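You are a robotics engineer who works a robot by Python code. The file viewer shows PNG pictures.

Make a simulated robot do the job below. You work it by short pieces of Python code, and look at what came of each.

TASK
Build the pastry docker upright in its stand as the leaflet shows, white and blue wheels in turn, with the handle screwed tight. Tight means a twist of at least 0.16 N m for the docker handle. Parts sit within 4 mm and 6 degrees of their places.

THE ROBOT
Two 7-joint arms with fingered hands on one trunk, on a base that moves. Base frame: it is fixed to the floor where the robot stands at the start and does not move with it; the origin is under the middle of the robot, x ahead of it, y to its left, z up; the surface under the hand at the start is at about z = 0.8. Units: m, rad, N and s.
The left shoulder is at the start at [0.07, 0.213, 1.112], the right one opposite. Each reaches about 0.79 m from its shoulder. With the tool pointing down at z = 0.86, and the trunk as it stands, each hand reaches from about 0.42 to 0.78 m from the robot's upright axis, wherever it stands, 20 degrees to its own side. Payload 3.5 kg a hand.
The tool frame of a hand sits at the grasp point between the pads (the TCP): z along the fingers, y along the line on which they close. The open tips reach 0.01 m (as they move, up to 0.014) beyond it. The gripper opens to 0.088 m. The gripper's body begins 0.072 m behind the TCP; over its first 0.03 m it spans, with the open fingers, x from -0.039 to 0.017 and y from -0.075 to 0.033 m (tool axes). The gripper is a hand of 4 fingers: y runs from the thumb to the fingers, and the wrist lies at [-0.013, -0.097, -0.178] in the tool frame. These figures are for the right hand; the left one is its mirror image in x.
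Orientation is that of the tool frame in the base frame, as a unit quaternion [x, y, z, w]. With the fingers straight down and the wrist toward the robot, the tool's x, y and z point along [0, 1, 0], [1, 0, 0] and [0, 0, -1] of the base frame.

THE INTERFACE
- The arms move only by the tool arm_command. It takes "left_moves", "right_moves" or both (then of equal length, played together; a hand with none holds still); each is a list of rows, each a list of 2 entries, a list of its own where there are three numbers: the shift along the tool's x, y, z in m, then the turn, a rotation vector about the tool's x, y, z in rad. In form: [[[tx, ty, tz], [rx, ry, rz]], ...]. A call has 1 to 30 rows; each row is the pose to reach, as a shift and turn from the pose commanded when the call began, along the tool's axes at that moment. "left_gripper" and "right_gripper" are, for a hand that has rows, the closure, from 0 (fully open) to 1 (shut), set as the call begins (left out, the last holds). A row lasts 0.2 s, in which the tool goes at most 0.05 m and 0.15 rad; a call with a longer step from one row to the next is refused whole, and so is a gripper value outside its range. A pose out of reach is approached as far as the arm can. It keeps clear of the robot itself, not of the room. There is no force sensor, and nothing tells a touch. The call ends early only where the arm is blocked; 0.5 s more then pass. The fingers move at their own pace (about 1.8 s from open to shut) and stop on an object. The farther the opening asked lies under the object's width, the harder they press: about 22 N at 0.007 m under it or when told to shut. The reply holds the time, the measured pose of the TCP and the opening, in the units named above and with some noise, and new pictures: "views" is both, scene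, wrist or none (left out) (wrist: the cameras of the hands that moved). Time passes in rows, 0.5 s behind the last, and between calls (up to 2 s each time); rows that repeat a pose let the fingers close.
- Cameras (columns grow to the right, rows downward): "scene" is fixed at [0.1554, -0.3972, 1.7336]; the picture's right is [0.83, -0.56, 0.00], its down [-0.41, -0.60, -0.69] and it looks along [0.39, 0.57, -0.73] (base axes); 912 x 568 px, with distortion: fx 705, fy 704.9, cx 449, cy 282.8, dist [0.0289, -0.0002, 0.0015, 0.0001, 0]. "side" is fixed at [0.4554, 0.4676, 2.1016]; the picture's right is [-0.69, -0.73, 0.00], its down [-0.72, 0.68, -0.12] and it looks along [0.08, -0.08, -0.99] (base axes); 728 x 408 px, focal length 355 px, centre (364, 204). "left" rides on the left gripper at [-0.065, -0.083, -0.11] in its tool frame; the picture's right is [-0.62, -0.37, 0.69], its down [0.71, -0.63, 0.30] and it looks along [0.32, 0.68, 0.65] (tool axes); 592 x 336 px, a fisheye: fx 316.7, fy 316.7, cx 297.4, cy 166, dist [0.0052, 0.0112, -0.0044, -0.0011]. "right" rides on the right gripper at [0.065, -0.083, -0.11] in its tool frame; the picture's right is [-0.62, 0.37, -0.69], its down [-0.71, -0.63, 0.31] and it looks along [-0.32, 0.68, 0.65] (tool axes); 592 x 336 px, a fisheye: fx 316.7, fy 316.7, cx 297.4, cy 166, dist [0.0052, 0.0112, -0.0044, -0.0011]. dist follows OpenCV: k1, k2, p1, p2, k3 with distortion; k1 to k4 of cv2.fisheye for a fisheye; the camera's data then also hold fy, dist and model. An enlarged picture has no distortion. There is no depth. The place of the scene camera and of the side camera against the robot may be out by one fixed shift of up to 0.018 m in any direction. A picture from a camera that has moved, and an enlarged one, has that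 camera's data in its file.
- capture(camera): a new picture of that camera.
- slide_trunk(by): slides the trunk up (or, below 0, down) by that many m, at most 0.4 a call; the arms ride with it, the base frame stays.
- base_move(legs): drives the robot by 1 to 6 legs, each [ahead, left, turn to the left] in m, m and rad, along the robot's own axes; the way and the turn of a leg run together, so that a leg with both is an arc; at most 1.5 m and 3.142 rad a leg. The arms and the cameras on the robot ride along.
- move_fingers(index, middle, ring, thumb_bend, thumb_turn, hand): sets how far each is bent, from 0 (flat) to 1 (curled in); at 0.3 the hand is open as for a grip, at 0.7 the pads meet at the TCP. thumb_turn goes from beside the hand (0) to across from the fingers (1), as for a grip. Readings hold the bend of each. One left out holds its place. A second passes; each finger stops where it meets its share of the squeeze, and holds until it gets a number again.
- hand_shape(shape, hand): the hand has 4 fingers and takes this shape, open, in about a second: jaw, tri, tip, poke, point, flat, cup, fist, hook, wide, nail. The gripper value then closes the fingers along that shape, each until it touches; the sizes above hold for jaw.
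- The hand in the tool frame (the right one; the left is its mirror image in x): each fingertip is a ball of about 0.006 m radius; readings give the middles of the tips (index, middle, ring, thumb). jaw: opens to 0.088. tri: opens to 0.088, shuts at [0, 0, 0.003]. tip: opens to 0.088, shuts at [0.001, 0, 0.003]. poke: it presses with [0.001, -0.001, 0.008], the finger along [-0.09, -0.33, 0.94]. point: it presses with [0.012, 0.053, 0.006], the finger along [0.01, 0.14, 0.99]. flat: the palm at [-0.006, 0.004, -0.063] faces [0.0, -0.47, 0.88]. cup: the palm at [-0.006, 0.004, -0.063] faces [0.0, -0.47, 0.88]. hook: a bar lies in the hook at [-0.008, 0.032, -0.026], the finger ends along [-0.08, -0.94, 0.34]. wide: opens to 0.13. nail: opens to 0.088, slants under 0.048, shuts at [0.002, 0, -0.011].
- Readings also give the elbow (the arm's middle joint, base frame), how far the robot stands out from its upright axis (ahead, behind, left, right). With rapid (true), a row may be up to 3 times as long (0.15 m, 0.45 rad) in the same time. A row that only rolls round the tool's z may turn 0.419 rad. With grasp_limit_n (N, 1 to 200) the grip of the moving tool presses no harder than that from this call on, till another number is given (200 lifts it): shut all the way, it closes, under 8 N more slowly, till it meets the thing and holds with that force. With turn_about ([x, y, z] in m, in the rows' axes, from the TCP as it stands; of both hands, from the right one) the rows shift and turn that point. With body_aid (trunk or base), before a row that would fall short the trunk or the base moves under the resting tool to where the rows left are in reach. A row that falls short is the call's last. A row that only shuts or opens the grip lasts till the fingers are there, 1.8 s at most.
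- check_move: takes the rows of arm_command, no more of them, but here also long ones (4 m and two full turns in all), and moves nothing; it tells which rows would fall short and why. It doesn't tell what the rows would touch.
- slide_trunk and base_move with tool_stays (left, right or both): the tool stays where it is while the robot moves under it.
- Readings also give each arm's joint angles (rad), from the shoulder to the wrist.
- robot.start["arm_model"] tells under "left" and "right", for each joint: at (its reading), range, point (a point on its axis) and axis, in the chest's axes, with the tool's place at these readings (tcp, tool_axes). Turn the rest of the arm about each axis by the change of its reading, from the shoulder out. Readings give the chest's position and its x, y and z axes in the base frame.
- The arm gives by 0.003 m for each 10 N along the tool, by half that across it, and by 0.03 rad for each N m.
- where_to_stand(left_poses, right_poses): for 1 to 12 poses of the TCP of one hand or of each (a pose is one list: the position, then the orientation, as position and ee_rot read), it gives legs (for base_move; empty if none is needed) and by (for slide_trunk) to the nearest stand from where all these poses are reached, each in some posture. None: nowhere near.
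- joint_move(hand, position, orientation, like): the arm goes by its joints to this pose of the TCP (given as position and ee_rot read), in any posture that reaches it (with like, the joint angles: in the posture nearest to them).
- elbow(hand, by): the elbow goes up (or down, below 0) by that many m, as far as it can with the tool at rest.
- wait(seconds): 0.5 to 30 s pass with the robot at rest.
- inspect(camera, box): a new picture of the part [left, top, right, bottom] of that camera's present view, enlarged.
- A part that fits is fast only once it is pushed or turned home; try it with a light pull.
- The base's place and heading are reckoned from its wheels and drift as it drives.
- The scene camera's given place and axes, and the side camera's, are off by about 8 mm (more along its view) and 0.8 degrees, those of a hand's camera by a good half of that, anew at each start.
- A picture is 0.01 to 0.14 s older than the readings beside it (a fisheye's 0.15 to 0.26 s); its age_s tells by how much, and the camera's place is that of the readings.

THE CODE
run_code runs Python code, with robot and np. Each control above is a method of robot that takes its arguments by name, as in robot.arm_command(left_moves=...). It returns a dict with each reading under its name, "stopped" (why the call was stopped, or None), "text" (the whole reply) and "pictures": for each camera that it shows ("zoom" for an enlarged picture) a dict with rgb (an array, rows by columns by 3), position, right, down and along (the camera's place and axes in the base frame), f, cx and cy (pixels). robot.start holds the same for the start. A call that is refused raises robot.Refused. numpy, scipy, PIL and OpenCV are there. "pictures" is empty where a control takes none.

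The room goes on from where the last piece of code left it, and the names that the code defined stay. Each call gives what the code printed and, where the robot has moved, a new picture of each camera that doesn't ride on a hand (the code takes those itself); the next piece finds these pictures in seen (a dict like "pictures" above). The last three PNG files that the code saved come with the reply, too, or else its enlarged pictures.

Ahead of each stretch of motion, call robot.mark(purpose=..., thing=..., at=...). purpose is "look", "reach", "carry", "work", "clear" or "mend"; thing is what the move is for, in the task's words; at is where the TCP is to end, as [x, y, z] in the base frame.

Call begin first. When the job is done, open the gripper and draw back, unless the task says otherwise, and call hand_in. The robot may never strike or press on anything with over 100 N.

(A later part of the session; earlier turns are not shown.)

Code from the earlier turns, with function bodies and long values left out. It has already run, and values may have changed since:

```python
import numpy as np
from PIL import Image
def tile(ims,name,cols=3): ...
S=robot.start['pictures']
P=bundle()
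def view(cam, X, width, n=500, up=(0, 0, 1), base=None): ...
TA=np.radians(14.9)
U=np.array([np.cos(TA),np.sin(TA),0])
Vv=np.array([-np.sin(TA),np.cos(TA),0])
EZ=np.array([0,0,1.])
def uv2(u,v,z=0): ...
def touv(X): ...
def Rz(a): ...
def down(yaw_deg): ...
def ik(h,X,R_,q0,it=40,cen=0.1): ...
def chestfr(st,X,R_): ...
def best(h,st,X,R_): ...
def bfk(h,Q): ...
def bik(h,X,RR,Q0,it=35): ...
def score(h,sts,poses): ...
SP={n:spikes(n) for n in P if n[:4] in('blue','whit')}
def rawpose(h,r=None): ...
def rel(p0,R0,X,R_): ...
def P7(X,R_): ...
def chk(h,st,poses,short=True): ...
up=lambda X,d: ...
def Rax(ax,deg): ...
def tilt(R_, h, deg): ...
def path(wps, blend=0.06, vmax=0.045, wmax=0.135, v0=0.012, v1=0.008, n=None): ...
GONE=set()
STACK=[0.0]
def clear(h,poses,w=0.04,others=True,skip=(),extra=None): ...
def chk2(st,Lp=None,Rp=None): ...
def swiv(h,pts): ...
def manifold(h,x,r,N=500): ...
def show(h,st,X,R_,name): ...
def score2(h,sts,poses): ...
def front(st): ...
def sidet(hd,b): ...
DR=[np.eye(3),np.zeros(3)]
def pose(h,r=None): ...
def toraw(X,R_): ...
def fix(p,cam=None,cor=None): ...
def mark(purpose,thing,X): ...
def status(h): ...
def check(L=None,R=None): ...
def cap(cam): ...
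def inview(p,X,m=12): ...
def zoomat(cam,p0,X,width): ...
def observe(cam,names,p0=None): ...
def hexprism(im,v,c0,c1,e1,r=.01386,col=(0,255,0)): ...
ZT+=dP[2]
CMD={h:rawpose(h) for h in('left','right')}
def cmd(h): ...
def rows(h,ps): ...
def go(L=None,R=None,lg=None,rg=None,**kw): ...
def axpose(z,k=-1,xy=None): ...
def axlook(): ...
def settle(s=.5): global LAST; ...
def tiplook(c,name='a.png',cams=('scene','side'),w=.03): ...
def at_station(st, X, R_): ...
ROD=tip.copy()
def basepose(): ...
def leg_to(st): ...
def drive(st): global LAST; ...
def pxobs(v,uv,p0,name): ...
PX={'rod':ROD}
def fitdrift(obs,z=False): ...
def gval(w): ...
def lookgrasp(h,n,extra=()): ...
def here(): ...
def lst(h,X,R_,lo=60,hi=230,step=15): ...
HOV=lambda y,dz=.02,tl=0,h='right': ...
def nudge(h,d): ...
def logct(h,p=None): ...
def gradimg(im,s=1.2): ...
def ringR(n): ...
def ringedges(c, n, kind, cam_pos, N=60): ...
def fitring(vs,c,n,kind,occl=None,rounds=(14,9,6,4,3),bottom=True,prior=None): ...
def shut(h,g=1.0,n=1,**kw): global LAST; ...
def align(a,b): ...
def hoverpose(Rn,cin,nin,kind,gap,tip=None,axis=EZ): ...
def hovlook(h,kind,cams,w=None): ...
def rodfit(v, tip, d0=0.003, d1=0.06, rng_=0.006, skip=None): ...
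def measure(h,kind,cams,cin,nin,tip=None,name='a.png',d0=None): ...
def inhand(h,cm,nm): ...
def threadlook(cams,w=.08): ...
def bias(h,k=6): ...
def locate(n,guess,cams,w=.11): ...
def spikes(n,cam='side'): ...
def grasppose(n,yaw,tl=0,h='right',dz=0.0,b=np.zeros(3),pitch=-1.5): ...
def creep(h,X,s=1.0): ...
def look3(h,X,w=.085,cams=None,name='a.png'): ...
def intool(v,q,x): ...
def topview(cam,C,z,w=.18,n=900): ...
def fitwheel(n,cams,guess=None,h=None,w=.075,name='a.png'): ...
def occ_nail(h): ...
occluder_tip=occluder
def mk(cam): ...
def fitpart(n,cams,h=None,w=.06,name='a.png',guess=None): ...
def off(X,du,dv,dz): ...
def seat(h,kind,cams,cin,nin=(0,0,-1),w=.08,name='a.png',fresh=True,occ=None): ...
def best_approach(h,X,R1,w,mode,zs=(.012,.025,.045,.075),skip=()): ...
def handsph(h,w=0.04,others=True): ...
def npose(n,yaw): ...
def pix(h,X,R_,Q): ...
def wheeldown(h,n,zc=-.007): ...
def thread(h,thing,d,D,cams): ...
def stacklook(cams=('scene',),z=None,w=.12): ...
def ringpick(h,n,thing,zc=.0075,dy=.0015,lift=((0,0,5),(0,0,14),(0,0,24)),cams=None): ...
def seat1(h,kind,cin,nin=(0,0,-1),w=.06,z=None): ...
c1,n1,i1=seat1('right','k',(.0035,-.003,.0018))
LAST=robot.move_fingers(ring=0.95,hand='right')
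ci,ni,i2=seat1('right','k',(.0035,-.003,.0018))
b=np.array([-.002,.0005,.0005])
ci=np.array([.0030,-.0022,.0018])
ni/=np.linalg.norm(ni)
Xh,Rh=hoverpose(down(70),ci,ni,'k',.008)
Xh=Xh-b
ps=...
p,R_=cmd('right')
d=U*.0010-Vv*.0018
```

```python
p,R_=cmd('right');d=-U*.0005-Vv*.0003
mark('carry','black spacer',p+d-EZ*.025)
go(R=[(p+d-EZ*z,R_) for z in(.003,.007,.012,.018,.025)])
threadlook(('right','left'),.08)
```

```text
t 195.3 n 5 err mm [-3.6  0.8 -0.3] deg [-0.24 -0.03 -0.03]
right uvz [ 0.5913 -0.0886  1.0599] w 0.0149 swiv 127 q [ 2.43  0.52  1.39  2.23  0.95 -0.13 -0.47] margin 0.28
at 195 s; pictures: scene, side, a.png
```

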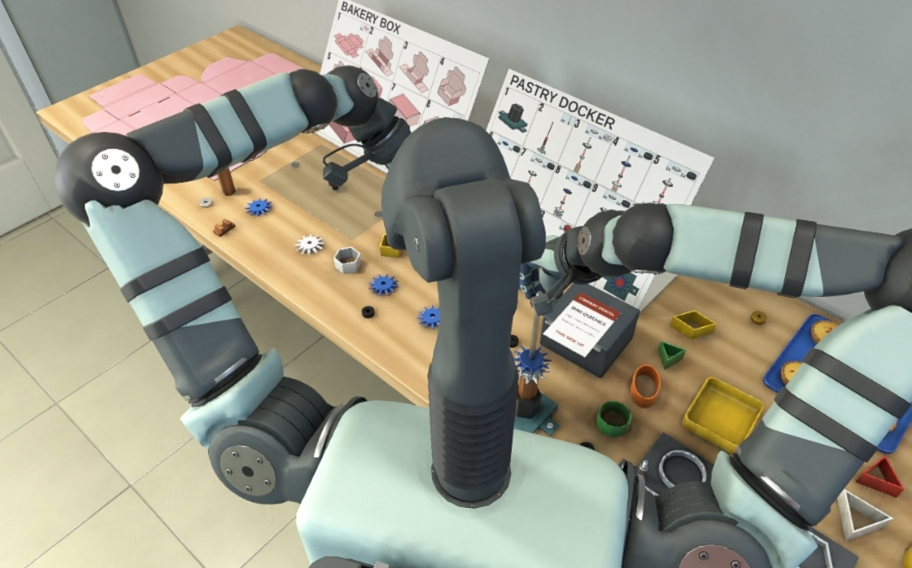

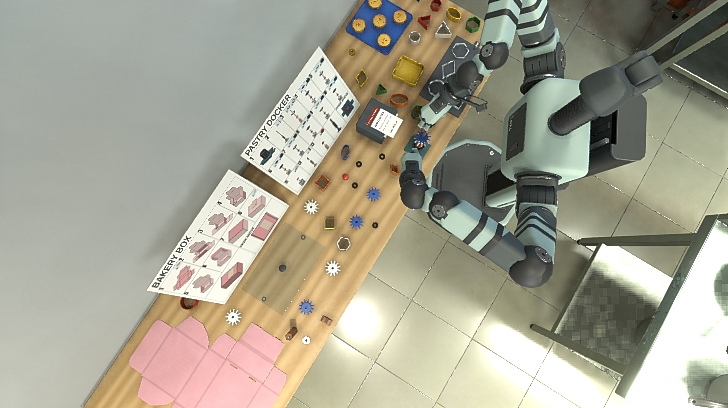

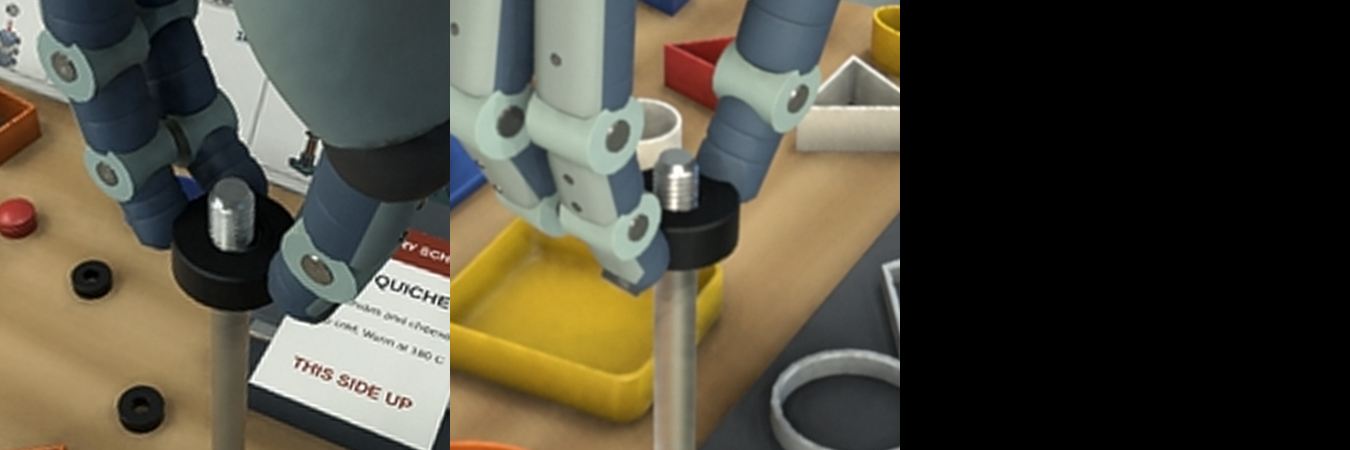

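```python
mark('clear','black spacer',cmd('right')[0])
LAST=robot.hand_shape(shape='tri',hand='right');STACK[0]=.046
S['scene']=cap('scene');stacklook(('scene',))
print(LAST['stands out'],LAST['trunk travel left (down, up)'],here())
for n in('whiteC','blueB','whiteB','blueD','whiteA','blueA'):
    print(n,[(round(yaw),)+clear('left',[(npose(n,yaw)[0]+EZ*z,down(yaw)) for z in(0,.015,.03,.06)],.047,'nail',skip=(n,'table'))[0][:2] for yaw in [SP[n]+15+30*k for k in range(-5,3)]])
for n in('k1','k2','k3','k7','greyL'):
    print(n,[(round(yaw),)+clear('left',[(grasppose(n,yaw,2.5,'left')[0]+EZ*z,down(yaw)) for z in(0,.015,.03,.06)],.036,'tri',skip=(n,'table'))[0][:2] for yaw in range(-120,100,20)])
```

```text
[0.474, 0.265, 0.466, 0.396] [-0.675, 0.165] (np.float64(0.2418033245028291), np.float64(-0.24909087971924335), np.float64(25.358452678766646), 1.1124)
whiteC [(-110, 23.8, 'orsq'), (-80, 13.3, 'orsq'), (-50, 23.4, 'orsq'), (-20, 8.8, 'ysq'), (10, 11.6, 'ysq'), (40, 25.3, 'leaf2'), (70, 19.0, 'orsq'), (100, 10.0, 'orsq')]
blueB [(-122, 40.2, 'k1'), (-92, 34.9, 'blueD'), (-62, 35.4, 'k1'), (-32, 32.9, 'k1'), (-2, 16.7, 'k1'), (28, 20.5, 'k1'), (58, 40.3, 'k1'), (88, 36.1, 'ordia')]
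whiteB [(-119, 22.6, 'pane'), (-89, 16.9, 'whex'), (-59, 20.4, 'whex'), (-29, 10.1, 'pane'), (1, 5.5, 'pane'), (31, 10.1, 'pane'), (61, 24.6, 'pane'), (91, 12.8, 'whex')]
blueD [(-134, 13.5, 'ysq'), (-104, 8.9, 'whex'), (-74, 8.1, 'whex'), (-44, 28.4, 'whex'), (-14, 22.1, 'k7'), (16, 3.3, 'k7'), (46, 12.0, 'k7'), (76, 13.7, 'whex')]
whiteA [(-105, 23.4, 'leaf2'), (-75, 20.0, 'leaf2'), (-45, 9.0, 'leaf2'), (-15, 1.4, 'leaf2'), (15, 20.5, 'leaf2'), (45, 38.9, 'leaf2'), (75, 34.8, 'leaf2'), (105, -7.2, 'leaf2')]
blueA [(-118, -1.2, 'handle'), (-88, -10.6, 'handle'), (-58, -10.9, 'handle'), (-28, 5.6, 'pane'), (2, -3.6, 'rest'), (32, 6.0, 'pane'), (62, 19.9, 'pane'), (92, 21.8, 'handle')]
k1 [(-120, 23.0, 'cap'), (-100, 20.1, 'cap'), (-80, 17.2, 'cap'), (-60, 7.3, 'cap'), (-40, -0.2, 'cap'), (-20, -1.0, 'cap'), (0, 1.4, 'cap'), (20, 5.7, 'cap'), (40, 13.7, 'cap'), (60, 22.6, 'cap'), (80, 31.1, 'cap')]
k2 [(-120, 14.9, 'blueell'), (-100, 11.6, 'blueell'), (-80, 11.0, 'blueell'), (-60, 4.2, 'blueell'), (-40, -2.7, 'blueell'), (-20, -4.0, 'blueell'), (0, 0.1, 'blueell'), (20, 2.7, 'blueell'), (40, 9.3, 'blueell'), (60, 17.4, 'blueell'), (80, 23.1, 'cap')]
k3 [(-120, 3.5, 'box'), (-100, 3.5, 'box'), (-80, 7.1, 'box'), (-60, 4.1, 'box'), (-40, 7.4, 'ordia'), (-20, 4.7, 'ordia'), (0, -16.8, 'stack'), (20, -15.8, 'stack'), (40, -5.4, 'rod'), (60, -12.9, 'rod'), (80, 2.9, 'card')]
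k7 [(-120, 16.4, 'blueD'), (-100, 24.4, 'blueD'), (-80, 29.6, 'blueD'), (-60, 27.3, 'blueD'), (-40, 17.9, 'blueD'), (-20, 10.3, 'blueD'), (0, 6.5, 'blueD'), (20, 7.9, 'blueD'), (40, 9.4, 'blueD'), (60, 13.9, 'blueD'), (80, 21.4, 'blueD')]
greyL [(-120, -4.6, 'handle'), (-100, 1.6, 'handle'), (-80, 0.4, 'handle'), (-60, -0.6, 'handle'), (-40, 3.1, 'handle'), (-20, -0.1, 'handle'), (0, 4.0, 'handle'), (20, 7.6, 'handle'), (40, 13.0, 'handle'), (60, 18.1, 'handle'), (80, 22.3, 'handle')]
at 197 s; pictures: scene, side, b.png
```

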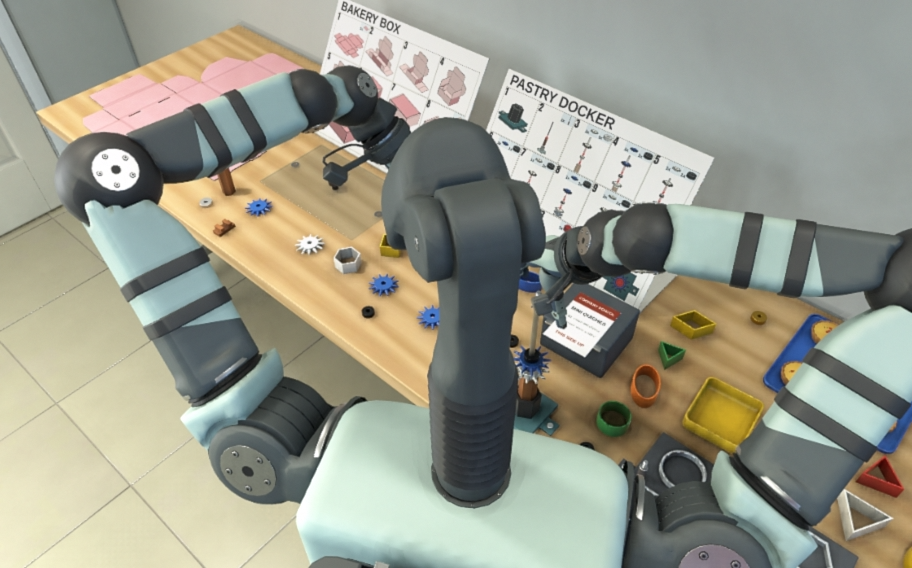

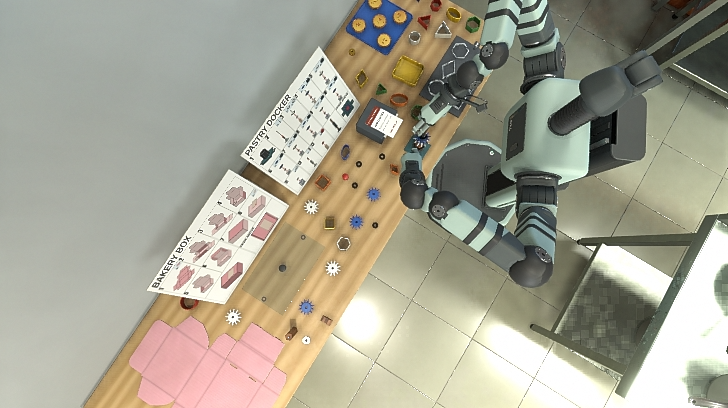

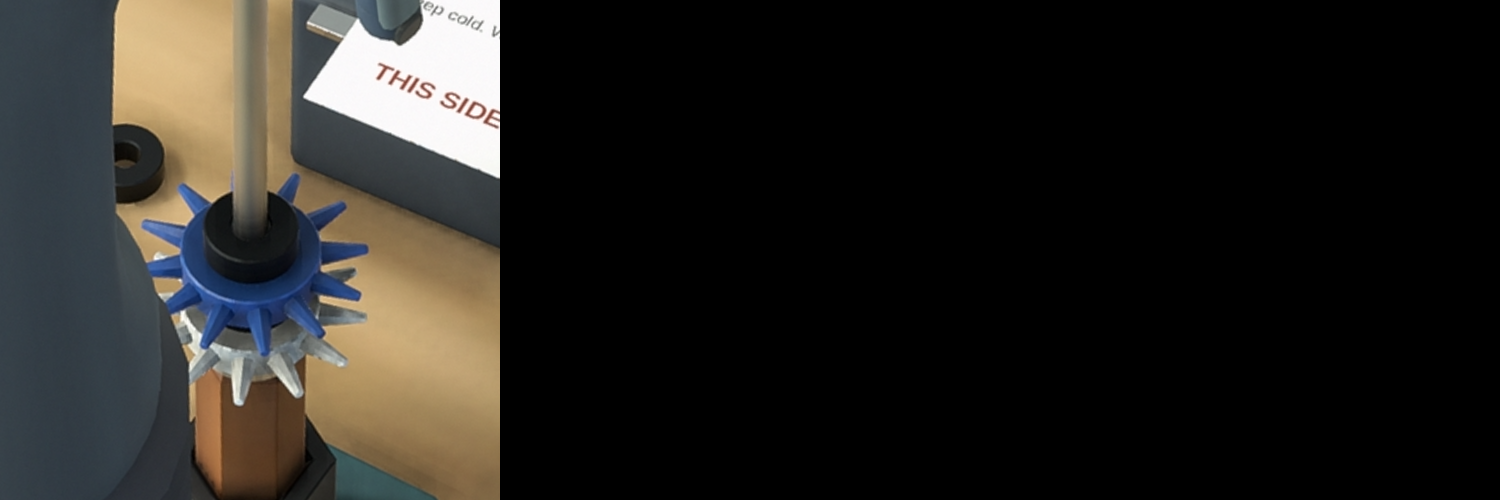

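```python
jobs={'whiteC':-50.2,'k3':-80,'blueB':-61.8,'k2':-90,'whiteB':-58.6,'k1':-85,'blueD':-44,'whiteA':14.7,'k7':-60,'blueA':62,'greyL':65,'cap':-60}
def trial(st,ty=-60,verbose=True):
    bad=0
    for n,yaw in jobs.items():
        X=np.r_[P[n][:2],ZT+(-.007 if n[0] in'bw' else .007)];R1=down(yaw)
        via=[(np.r_[uv2(.66,.42)[:2],1.0],down((yaw+ty)/2))] if touv(X)[1]>.55 else[]
        seq=[(off(ROD,10,120,30),down(ty)),(ROD+EZ*.02,down(ty))]+via+[(X+EZ*.1,R1),(X,R1),(X+EZ*.12,R1)]+via+[(off(ROD,10,100,30),down(ty)),(ROD+EZ*.02,down(ty)),(ROD-EZ*.02,down(ty))]
        r=chk2(st,seq);bad+=r!='OK'
        if r!='OK' or verbose: print('  ',n,yaw,r[:170].replace('\n',' '))
    return bad
print(trial((.18,.26,-31,1.23),verbose=False))
```

```text
whiteC -50.2 left hand would fall short: row 2, 3, 6, 7, 8 (row 2: the arm would meet the other arm; short by 0.108 m and 0.0 rad; the last pose is in reach with the trunk moved by -0
   k3 -80 left hand would fall short: row 2, 3, 4, 5, 6, 7, 8 (row 2: the arm would meet the other arm; short by 0.108 m and 0.0 rad; the last pose is in reach with the trunk moved
   blueB -61.8 left hand would fall short: row 2, 3, 6, 7, 8 (row 2: the arm would meet the other arm; short by 0.108 m and 0.0 rad; the last pose is in reach with the trunk moved by -0
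   k2 -90 left hand would fall short: row 2, 3, 6, 7, 8 (row 2: the arm would meet the other arm; short by 0.108 m and 0.0 rad; the last pose is in reach with the trunk moved by -0
   whiteB -58.6 left hand would fall short: row 2, 3, 6, 7, 8 (row 2: the arm would meet the other arm; short by 0.108 m and 0.0 rad; the last pose is in reach with the trunk moved by -0
   k1 -85 left hand would fall short: row 2, 3, 6, 7, 8 (row 2: the arm would meet the other arm; short by 0.108 m and 0.0 rad; the last pose is in reach with the trunk moved by -0
   blueD -44 left hand would fall short: row 2, 3, 6, 7, 8 (row 2: the arm would meet the other arm; short by 0.108 m and 0.0 rad; the last pose is in reach with the trunk moved by -0
   whiteA 14.7 left hand would fall short: row 2, 3, 4, 8, 9, 10 (row 2: the arm would meet the other arm; short by 0.108 m and 0.0 rad; the last pose is in reach with the trunk moved b
   k7 -60 left hand would fall short: row 2, 3, 5, 6, 7, 8 (row 2: the arm would meet the other arm; short by 0.108 m and 0.0 rad; the last pose is in reach with the trunk moved by
   blueA 62 left hand would fall short: row 2, 3, 4, 5, 6, 7, 8, 9, 10 (row 2: the arm would meet the other arm; short by 0.108 m and 0.0 rad; the last pose is in reach with the trun
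   greyL 65 left hand would fall short: row 2, 3, 4, 5, 6, 7, 8, 9, 10 (row 2: the arm would meet the other arm; short by 0.108 m and 0.0 rad; the last pose is in reach with the trun
   cap -60 left hand would fall short: row 2, 3, 6, 7, 8 (row 2: the arm would meet the other arm; short by 0.108 m and 0.0 rad; the last pose is in reach with the trunk moved by -0
12
at 197 s; pictures: scene, side
```

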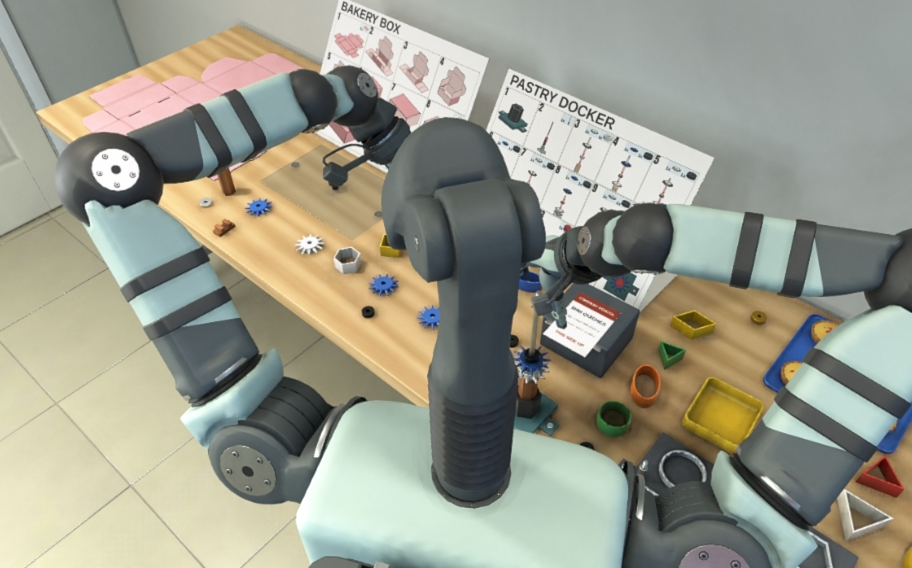

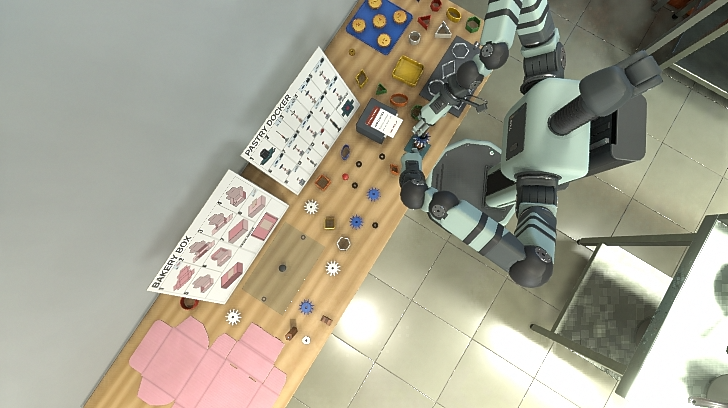

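```python
RP=(np.r_[uv2(.55,-.27)[:2],1.10],down(20))
def trial(st,ty=-60,verbose=True):
    bad=0
    for n,yaw in jobs.items():
        X=np.r_[P[n][:2],ZT+(-.007 if n[0] in'bw' else .007)];R1=down(yaw)
        via=[(np.r_[uv2(.68,.42)[:2],1.0],down((yaw+ty)/2))] if touv(X)[1]>.55 else[]
        seq=[(off(ROD,30,200,30),down(ty)),(ROD+EZ*.02,down(ty))]+via+[(X+EZ*.1,R1),(X,R1),(X+EZ*.12,R1)]+via+[(off(ROD,10,100,30),down(ty)),(ROD+EZ*.02,down(ty)),(ROD-EZ*.02,down(ty))]
        r=chk2(st,seq,[RP]);bad+=r!='OK'
        if r!='OK' or verbose: print('  ',n,yaw,r[:200].replace('\n',' '))
    return bad
for st in((.18,.26,-31,1.23),(.17,.28,-20,1.21),(.15,.26,-15,1.2)):
    print(st);print(trial(st,verbose=False))
```

```text
(0.18, 0.26, -31, 1.23)
   k7 -60 left hand would fall short: row 5 (row 5: joint 4 at its end (1 is at the shoulder); short by 0.006 m and 0.0 rad; the last pose is in reach with the trunk moved by -0.05 m)
   blueA 62 left hand would fall short: row 3, 4, 8 (row 3: joint 4 at its end (1 is at the shoulder); short by 0.132 m and 0.262 rad; the last pose is in reach with the trunk moved by -0.05 m)
   greyL 65 left hand would fall short: row 3, 4, 5, 6, 7, 8 (row 3: joint 4 at its end (1 is at the shoulder); short by 0.132 m and 0.262 rad; the last pose is in reach with the trunk moved by -0.05 m)
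3
(0.17, 0.28, -20, 1.21)
   greyL 65 left hand would fall short: row 9 (row 9: the arm would meet the robot's body; short by 0.033 m and 0.0 rad; no clear posture reaches the last pose from here; it does with the base -0.071 m ahead and 
1
(0.15, 0.26, -15, 1.2)
   k3 -80 left hand would fall short: row 7 (row 7: the arm would meet the robot's body; short by 0.004 m and 0.0 rad; no clear posture reaches the last pose from here; it does with the base -0.071 m ahead and 
   k2 -90 left hand would fall short: row 7 (row 7: the arm would meet the robot's body; short by 0.023 m and 0.0 rad; no clear posture reaches the last pose from here; it does with the base -0.071 m ahead and 
   whiteA 14.7 left hand would fall short: row 5, 6, 9 (row 5: the arm is stretched; short by 0.05 m and 0.0 rad; no clear posture reaches the last pose from here; it does with the base -0.071 m ahead and -0.071 to 
   k7 -60 left hand would fall short: row 7 (row 7: the arm would meet the robot's body; short by 0.004 m and 0.0 rad; no clear posture reaches the last pose from here; it does with the base -0.071 m ahead and 
   blueA 62 left hand would fall short: row 9 (row 9: the arm would meet the robot's body; short by 0.011 m and 0.0 rad; no clear posture reaches the last pose from here; it does with the base -0.071 m ahead and 
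   greyL 65 left hand would fall short: row 9 (row 9: the arm would meet the robot's body; short by 0.032 m and 0.0 rad; no clear posture reaches the last pose from here; it does with the base -0.071 m ahead and 
6
at 197 s; pictures: scene, side
```

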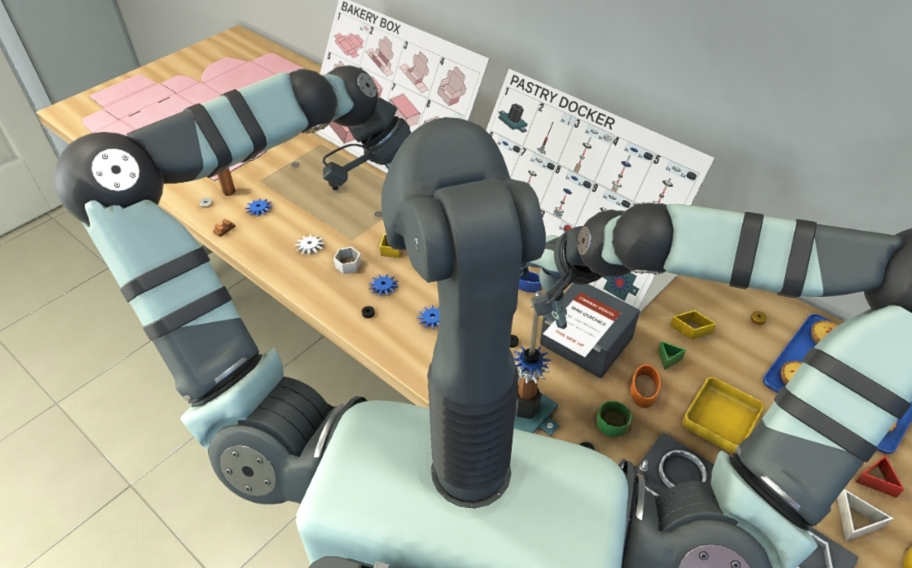

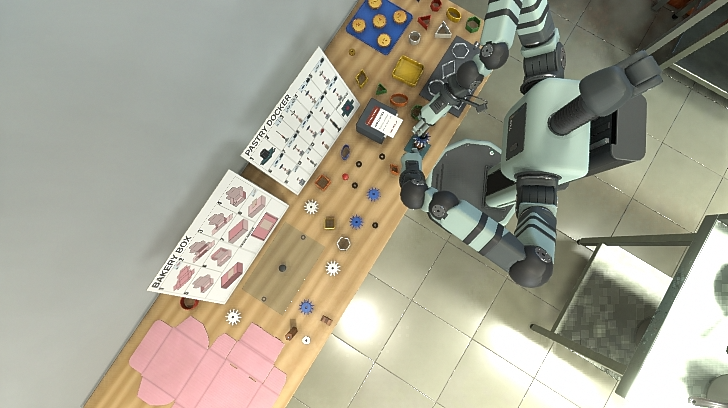

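```python
HX=np.r_[uv2(.616,.714)[:2],.872]
def trial(st,ty=-65,verbose=True):
    bad=0
    for n,yaw in list(jobs.items())+[('handle',49)]:
        X=HX if n=='handle' else np.r_[P[n][:2],ZT+(-.007 if n[0] in'bw' else .007)];R1=down(yaw);top=.09 if n=='handle' else 0
        via=[(np.r_[uv2(.70,.25)[:2],1.06+top],down(-50)),(np.r_[uv2(.74,.5)[:2],1.0+top],down((yaw-50)/2))] if touv(X)[1]>.55 else[]
        seq=[(off(ROD,60,200,30),down(ty)),(ROD+EZ*.02,down(ty))]+via+[(X+EZ*.08,R1),(X,R1),(X+EZ*.08,R1)]+via[::-1]+[(off(ROD,30,100,30)+EZ*top,down(ty)),(ROD+EZ*(.02+top),down(ty)),(ROD+EZ*(top-.02),down(ty))]
        r=chk2(st,seq,[RP]);bad+=r!='OK'
        if r!='OK' or verbose: print('  ',n,yaw,r[:130].replace('\n',' '))
    X,R1=grasppose('k5',10,2.5);LP=(np.r_[uv2(.62,.2)[:2],1.1],down(-60))
    print('   k5',chk2(st,[LP],[RP,(X+EZ*.1,R1),(X,R1),(X+EZ*.1,R1),(off(ROD,0,-100,30),down(20)),(ROD+EZ*.02,down(20)),(ROD-EZ*.02,down(20))])[:130])
    print('   screw R',chk2(st,[LP],[RP]+[(ROD+EZ*.08,down(y)) for y in(20,50,80,50,20,-10,-40,-70)])[:130])
    print('   screw L',chk2(st,[(off(ROD,60,200,80),down(ty))]+[(ROD+EZ*.08,down(y)) for y in(-60,-30,0,-30,-60,-90,-120,-150,-180)],[RP])[:160])
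    return bad
for st in((.18,.26,-31,1.23),(.17,.27,-27,1.22),(.165,.28,-26,1.22),(.16,.29,-28,1.22)):
    print(st);print(trial(st,verbose=False))
```

```text
(0.18, 0.26, -31, 1.23)
   greyL 65 left hand would fall short: row 5, 6, 7, 8 (row 5: joint 5, 7 at its end (1 is at the shoulder); short by 0.11 m and 1.885 rad; th
   handle 49 left hand would fall short: row 4, 5, 6, 7, 8, 9 (row 4: joint 1, 5 at its end (1 is at the shoulder); short by 0.128 m and 0.436 
   k5 OK
   screw R OK
   screw L left hand would fall short: row 4, 5, 10 (row 4: the arm would meet the robot's body; short by 0.001 m and 0.332 rad; no clear posture reaches the last pose fro
2
(0.17, 0.27, -27, 1.22)
   handle 49 left hand would fall short: row 4, 5, 6, 7, 8 (row 4: joint 1, 5 at its end (1 is at the shoulder); short by 0.042 m and 0.14 rad;
   k5 OK
   screw R OK
   screw L left hand would fall short: row 4, 5, 9, 10 (row 4: the arm would meet the robot's body; short by 0.001 m and 0.524 rad; no clear posture reaches the last pose 
1
(0.165, 0.28, -26, 1.22)
   handle 49 left hand would fall short: row 5, 6, 7, 8 (row 5: joint 1, 5 at its end (1 is at the shoulder); short by 0.284 m and 0.855 rad; a
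   k5 OK
   screw R OK
   screw L left hand would fall short: row 3, 4, 5, 9, 10 (row 3: the arm would meet the robot's body; short by 0.0 m and 0.14 rad; no clear posture reaches the last pose 
1
(0.16, 0.29, -28, 1.22)
   handle 49 left hand would fall short: row 4, 5, 6, 7, 8 (row 4: joint 1, 5 at its end (1 is at the shoulder); short by 0.017 m and 0.052 rad
   k5 OK
   screw R OK
   screw L left hand would fall short: row 3, 4, 5, 9, 10 (row 3: the arm would meet the robot's body; short by 0.0 m and 0.14 rad; no clear posture reaches the last pose 
1
at 197 s; pictures: scene, side
```

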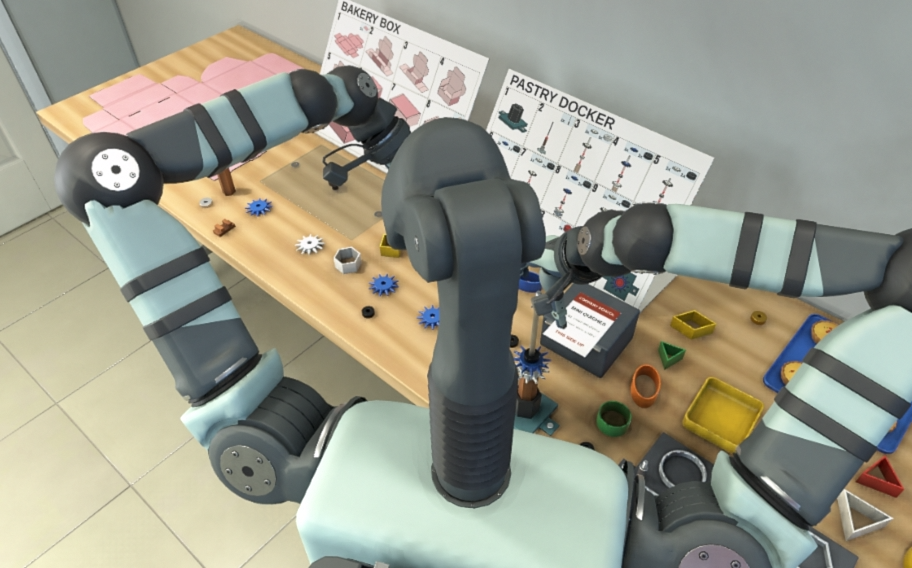

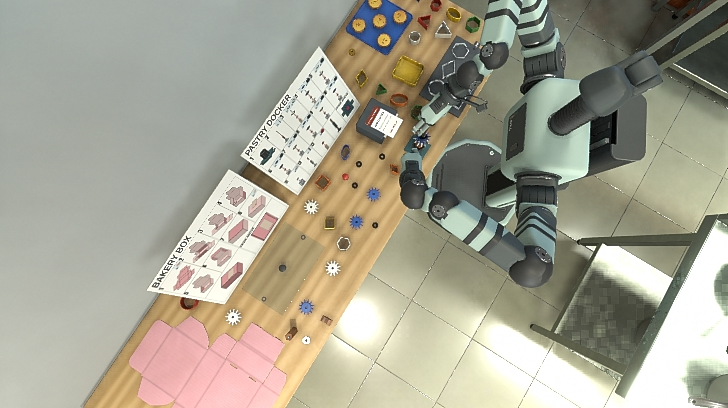

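```python
STA=(.17,.27,-27,1.22)
X,R1=npose('whiteC',-50.2)
mark('clear','black spacer',cmd('right')[0]+EZ*.108)
LAST=robot.slide_trunk(by=.108);print(LAST['stopped'],LAST['time_s'],LAST['chest position'])
for h in CMD: CMD[h]=rawpose(h);status(h)
mark('reach','white wheel',X)
drive((STA[0]-.004,STA[1],STA[2]))
print(here())
```

```text
None 199.1 [0.2947, -0.175, 1.2192]
left uvz [0.5619 0.0777 1.2165] w 0.0475 swiv 131 q [ 2.79  0.69  0.58  1.82  0.35 -1.01 -1.48] margin 0.17
right uvz [ 0.5927 -0.0878  1.1678] w 0.0858 swiv 126 q [ 2.41  0.52  1.41  2.23  0.98 -0.13 -0.47] margin 0.28
[-0.08205731480900631, 0.536482072991479, -0.9138273904941229]
None 202.7 [0.0934, 0.3114, -0.213] [0.0969, 0.3058, 1.2196]
left uvz [0.6257 0.2137 1.2173] w 0.0475 swiv 131 q [ 2.79  0.69  0.58  1.83  0.35 -1.01 -1.47] margin 0.17
right uvz [0.5142 0.0878 1.1681] w 0.0858 swiv 126 q [ 2.41  0.52  1.41  2.23  0.98 -0.13 -0.47] margin 0.28
[ 0.1722  0.2744 -0.0012] -26.952594016677512
(np.float64(0.17620018757773856), np.float64(0.27435669972457055), np.float64(-26.952594016677512), 1.2196)
at 203 s; pictures: scene, side
```

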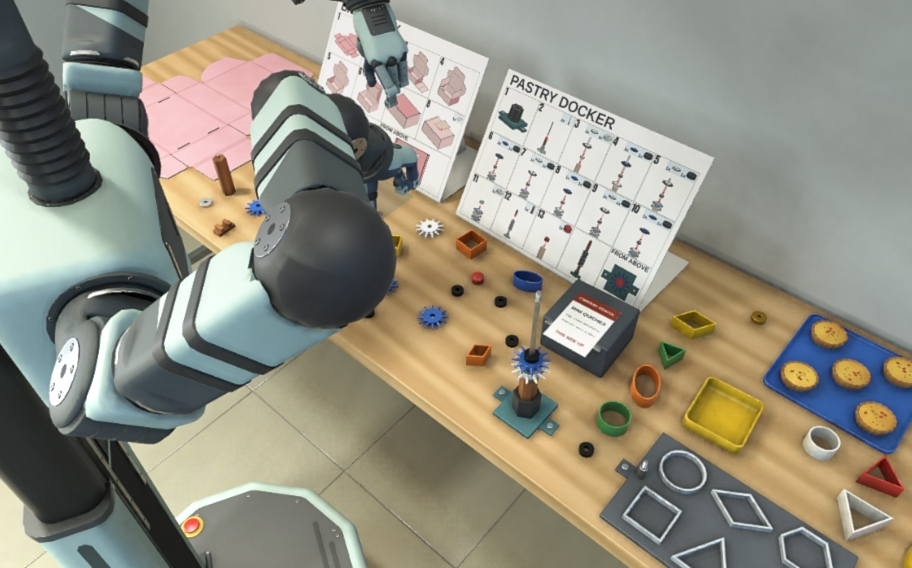

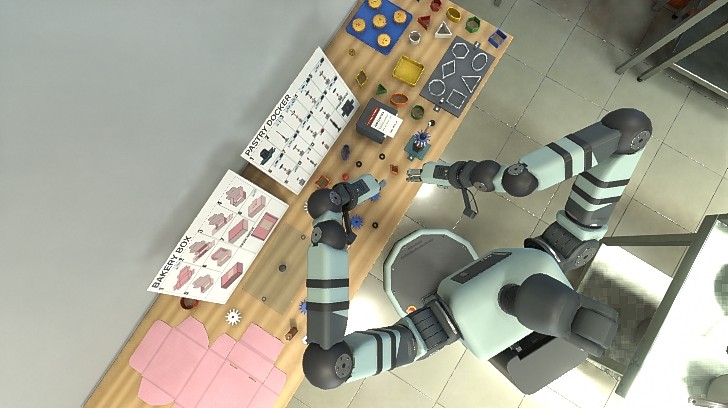

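```python
S['scene']=cap('scene');S['side']=cap('side')
print(list(PX.keys()),DR,GONE)
pl=cap('left');pr=cap('right')
tile([Image.fromarray(pl['rgb']),Image.fromarray(pr['rgb'])],'b.png',2)
names=[n for n in P if n not in GONE and n[0] in 'kbwc']
o1,i1=observe('left',names,pl);o2,i2=observe('right',names,pr)
print([(o[0],o[1]) for o in o1+o2]);tile(i1+i2,'a.png',6)
```

```text
['rod'] [array([[ 1.    , -0.0026,  0.    ],
       [ 0.0026,  1.    ,  0.    ],
       [ 0.    ,  0.    ,  1.    ]]), array([ 0.0033, -0.0022, -0.0012])] {'k4', 'greyR', 'blueC', 'k6', 'whiteD'}
[('left', 'blueB'), ('left', 'blueD'), ('left', 'cap'), ('left', 'k1'), ('left', 'k2'), ('left', 'k3'), ('left', 'k5'), ('left', 'k7'), ('right', 'blueB'), ('right', 'blueD'), ('right', 'cap'), ('right', 'k1'), ('right', 'k2'), ('right', 'k3'), ('right', 'k7'), ('right', 'whiteB'), ('right', 'whiteC')]
at 203 s; pictures: b.png, a.png
```

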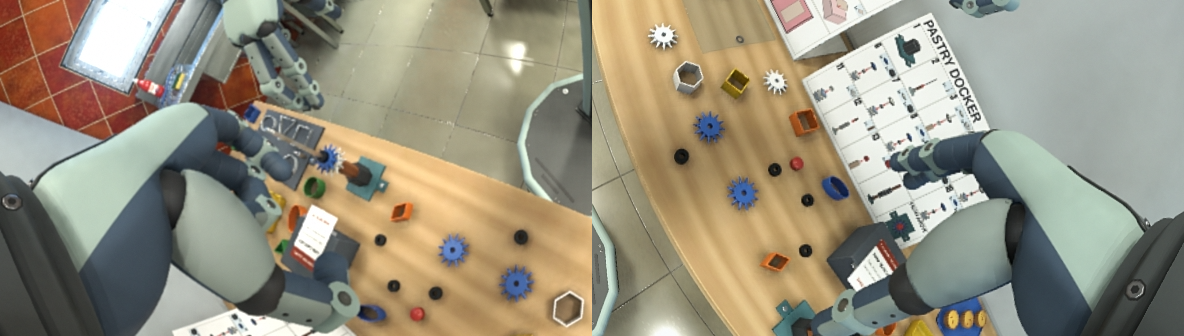

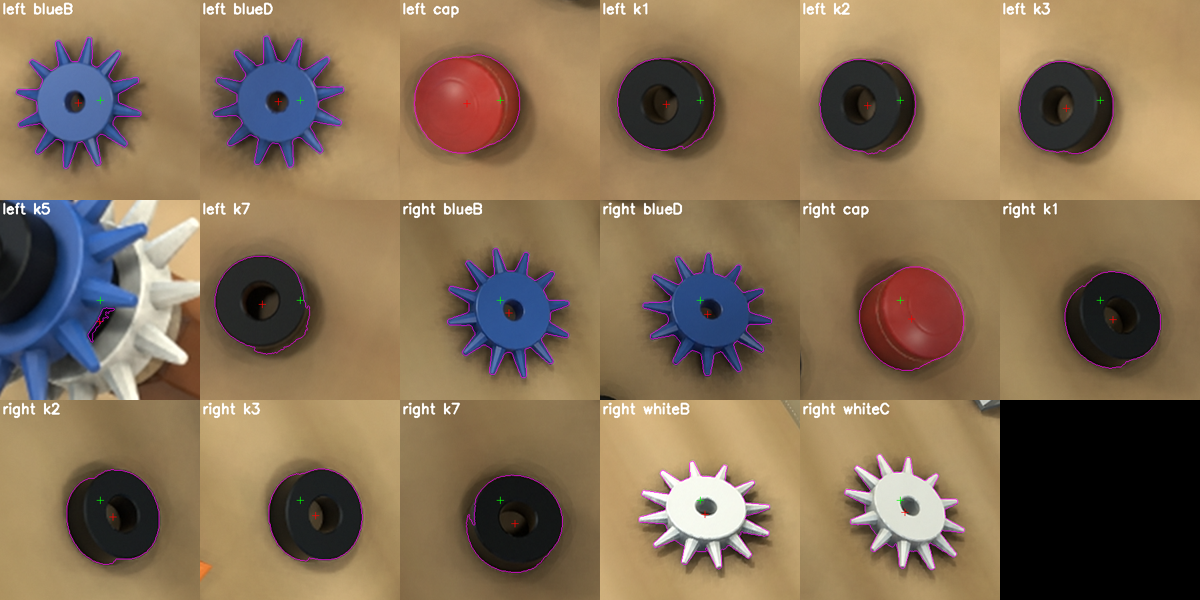

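```python
obs=[o for o in o1+o2 if o[1]!='k5']
fitdrift(obs)
for h in CMD: status(h)
print(here())
tl=[]
c,out=fitwheel('whiteC',('scene','right'),name='a.png');print(touv(P['whiteC']))
tiplook(ROD,'b.png')
```

```text
drift [-0.0031  0.0052 -0.0046 -0.0001  0.0014  0.0033 -0.0019  0.0002  0.003   0.0002] [('l', 'blueB', 0.2), ('l', 'blueD', 0.1), ('l', 'cap', 0.2), ('l', 'k1', 0.1), ('l', 'k2', 0.2), ('l', 'k3', 0.1), ('l', 'k7', 0.2), ('r', 'blueB', 0.2), ('r', 'blueD', 0.1), ('r', 'cap', 0.1), ('r', 'k1', 0.1), ('r', 'k2', 0.0), ('r', 'k3', 0.1), ('r', 'k7', 0.3), ('r', 'whiteB', 0.2), ('r', 'whiteC', 0.1)]
left uvz [0.623  0.2209 1.2184] w 0.0475 swiv 131 q [ 2.79  0.69  0.58  1.83  0.35 -1.01 -1.47] margin 0.17
right uvz [0.5106 0.0958 1.1692] w 0.0858 swiv 126 q [ 2.41  0.52  1.41  2.23  0.98 -0.13 -0.47] margin 0.28
(np.float64(0.17395338641329255), np.float64(0.28486047158571254), np.float64(-27.36481841189241), 1.2196)
scene [0.8062 0.3152 0.8073] spike 24.8 549
right [0.8044 0.315  0.8073] spike 24.8 536
joint [0.8048 0.315  0.8073] q 1.1586715770816807
[0.8047 0.3136 0.8043]
at 203 s; pictures: a.png, b.png
```

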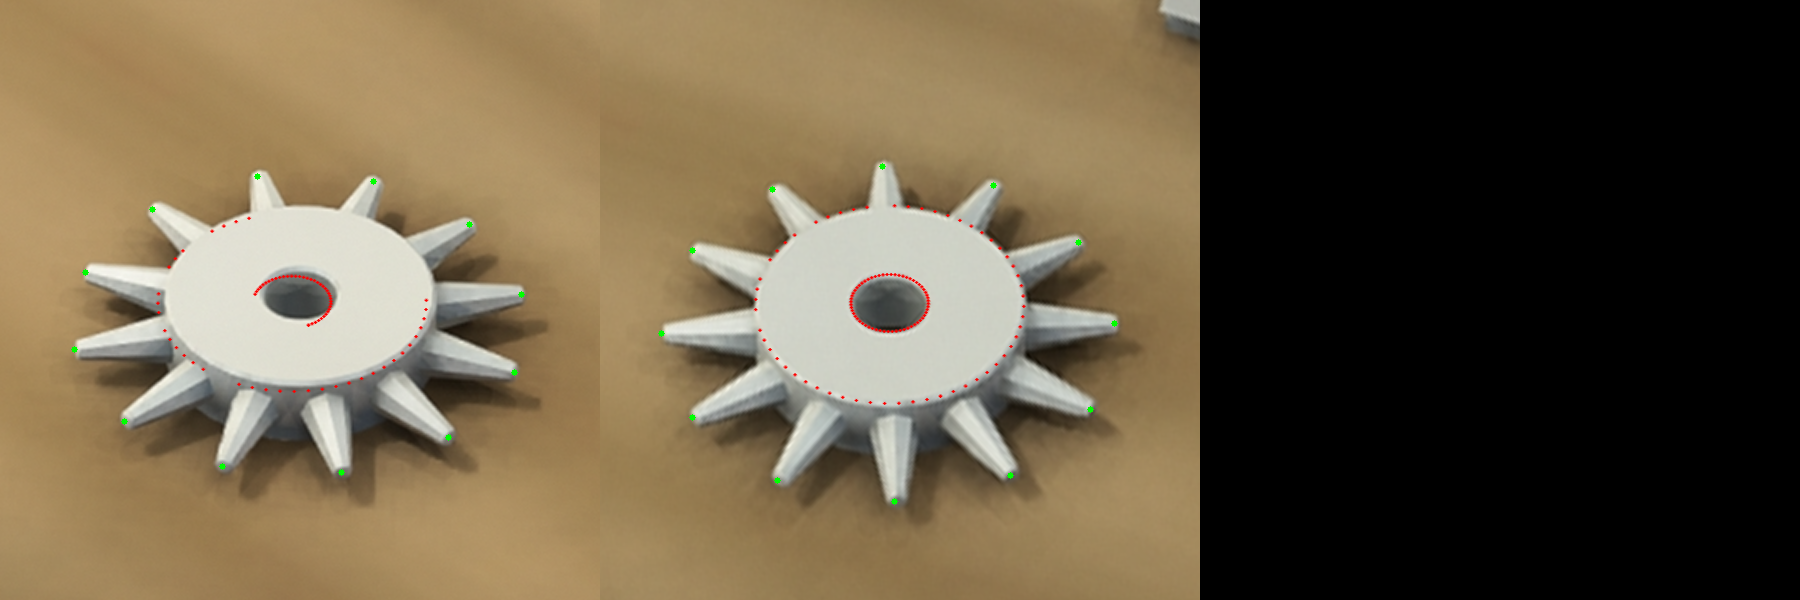

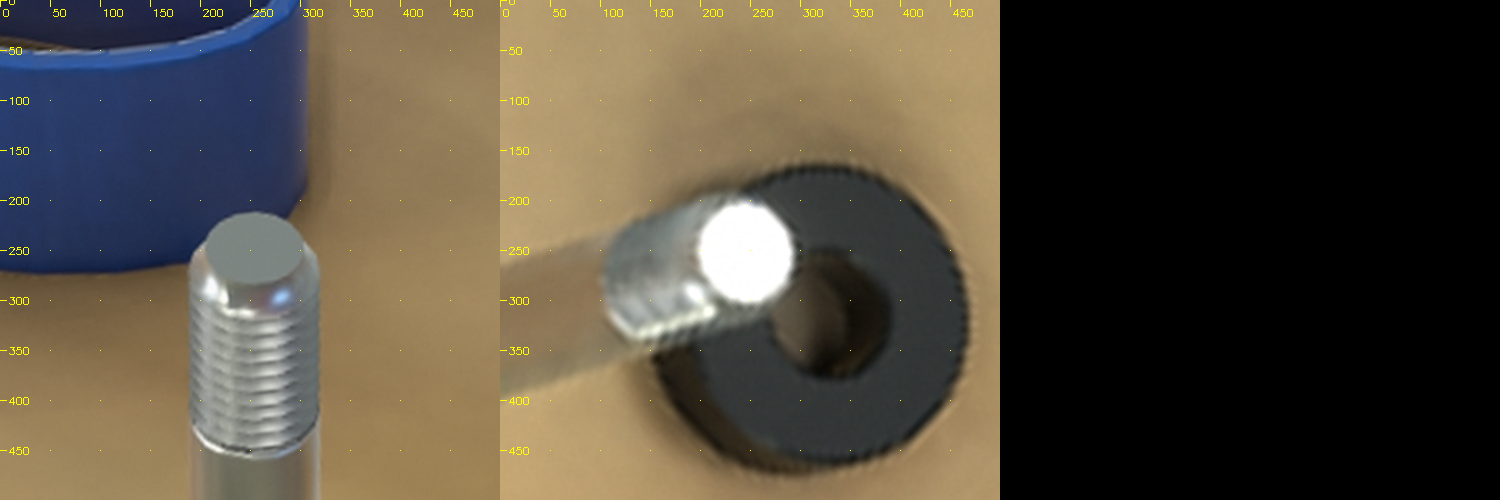

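```python
def armpts(h,X,R_,sw0=None):
    st=here();Q,sw,m,pts=manifold(h,*chestfr(st,X,R_),400);sw=(sw+90)%360-90
    ok=Q[:,0]>0;Q,sw,m,pts=Q[ok],sw[ok],m[ok],pts[ok]
    if not len(Q): return None
    i=np.argmax(m) if sw0 is None else np.argmin(np.abs(sw-sw0))
    W=pts[i]@Rz(TA+np.radians(st[2])).T+uv2(st[0],st[1],st[3]);return W,sw[i],m[i]
def raygap(W,X,o,Q):
    segs=[(W[1],W[3],.06),(W[3],W[5],.055),(W[5],X,.035)];best=1
    for a,b_,r in segs:
        for t in np.linspace(0,1,12):
            c=a+(b_-a)*t;d=(Q-o)/np.linalg.norm(Q-o);s=np.clip((c-o)@d,0,np.linalg.norm(Q-o));best=min(best,np.linalg.norm(c-o-s*d)-r)
    return round(best,3)
osc=fix(S['scene'],'scene')['position']
for nm,(X,R1) in {'k5 y0':grasppose('k5',0,2.5,dz=.02),'k5 y-20':grasppose('k5',-20,2.5,dz=.02),'k5 y20':grasppose('k5',20,2.5,dz=.02),'park88':(np.r_[uv2(.625,-.22)[:2],1.105],down(88)),'park60':(np.r_[uv2(.56,-.22)[:2],1.105],down(60)),'back':(np.r_[uv2(.42,-.25)[:2],1.0],down(-10))}.items():
    for sw0 in(None,100,120):
        r=armpts('right',X,R1,sw0)
        if r: W,sw,m=r;print(nm,'sw %.0f m %.2f'%(sw,m),'elbow',touv(W[3]).round(2),'gap to scene ray',raygap(W,X,osc,ROD),pix('right',X,R1,ROD))
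print([(round(yaw),)+clear('right',[(grasppose('k5',yaw,2.5)[0]+EZ*z,down(yaw)) for z in(0,.015,.03,.06,.1,.15)],.036,'tri',skip=('k5','table'))[0][:2] for yaw in range(-40,70,10)])
```

```text
k5 y0 sw 121 m 1.14 elbow [ 0.26 -0.2   1.18] gap to scene ray 0.103 (675, -273, 27, 0.17)
k5 y0 sw 99 m 0.89 elbow [ 0.23 -0.2   1.13] gap to scene ray 0.105 (675, -273, 27, 0.17)
k5 y0 sw 121 m 1.14 elbow [ 0.26 -0.2   1.18] gap to scene ray 0.103 (675, -273, 27, 0.17)
k5 y-20 sw 125 m 1.06 elbow [ 0.28 -0.19  1.2 ] gap to scene ray 0.083 (759, -281, 17, 0.15)
k5 y-20 sw 100 m 0.88 elbow [ 0.24 -0.2   1.13] gap to scene ray 0.084 (759, -281, 17, 0.15)
k5 y-20 sw 120 m 1.03 elbow [ 0.27 -0.2   1.18] gap to scene ray 0.084 (759, -281, 17, 0.15)
k5 y20 sw 120 m 1.12 elbow [ 0.26 -0.2   1.17] gap to scene ray 0.113 (637, -229, 37, 0.19)
k5 y20 sw 101 m 0.79 elbow [ 0.25 -0.2   1.13] gap to scene ray 0.123 (637, -229, 37, 0.19)
k5 y20 sw 121 m 1.11 elbow [ 0.27 -0.2   1.18] gap to scene ray 0.111 (637, -229, 37, 0.19)
park60 sw 143 m 0.71 elbow [ 0.27 -0.17  1.34] gap to scene ray -0.037 (290, 76, 54, 0.26)
park60 sw 113 m 0.26 elbow [ 0.3  -0.17  1.28] gap to scene ray -0.019 (290, 76, 54, 0.26)
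park60 sw 120 m 0.30 elbow [ 0.3  -0.17  1.28] gap to scene ray -0.021 (290, 76, 54, 0.26)
back sw 101 m 0.54 elbow [ 0.06 -0.22  1.24] gap to scene ray 0.096 (266, -152, 19, 0.26)
back sw 100 m 0.52 elbow [ 0.06 -0.22  1.23] gap to scene ray 0.096 (266, -152, 19, 0.26)
back sw 120 m 0.22 elbow [ 0.07 -0.21  1.31] gap to scene ray 0.096 (266, -152, 19, 0.26)
[(-40, -23.7, 'stack'), (-30, -4.2, 'stack'), (-20, 9.9, 'green'), (-10, 9.4, 'green'), (0, 6.6, 'green'), (10, 5.2, 'green'), (20, 5.3, 'green'), (30, 7.0, 'green'), (40, 10.1, 'green'), (50, 14.1, 'green'), (60, 17.5, 'green')]
at 203 s; pictures: none, as the robot has not moved
```

```python
P['whiteC']=np.r_[uv2(.8050,.3142)[:2],ZT+.005]
c=fitpart('k5',('scene',),name='b.png');P['k5']=np.r_[c[:2],P['k5'][2]]
pL,RL=cmd('left');p,R_=cmd('right')
X,R1=npose('whiteC',-50.2)
X5,R5=grasppose('k5',45,2.5,dz=.0003,pitch=-.7)
psR=path([(p,R_),(np.r_[uv2(.515,-.17)[:2],1.13],down(30),.08),(off(X5,-8,-8,110),R5,.06),(X5+EZ*.022,R5)],v0=.015,v1=.008)
psL=path([(pL,RL),(X+EZ*.12-U*.02,R1,.08),(X+EZ*.02,R1)],v0=.015,v1=.008)
n=max(len(psL),len(psR));print(len(psL),len(psR))
psL=path([(pL,RL),(X+EZ*.12-U*.02,R1,.08),(X+EZ*.02,R1)],v0=.015,v1=.008,n=n)
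print(check(L=psL,R=psR),clear('right',psR,.06,'tri',skip=('k5',))[:3],clear('left',psL,.047,'nail',skip=('whiteC',))[:3])
```

```text
k5 [ 0.5918 -0.1998  0.8075] was [ 0.5916 -0.2     0.8037] q 0.75
14 16
OK [(12.2, 'green', 15, 21), (20.4, 'table', 15, 10), (41.1, 'plate', 15, 0)] [(18.0, 'table', 15, 0), (29.1, 'orsq', 15, 3), (30.1, 'ysq', 15, 13)]
at 203 s; pictures: scene, side, b.png
```

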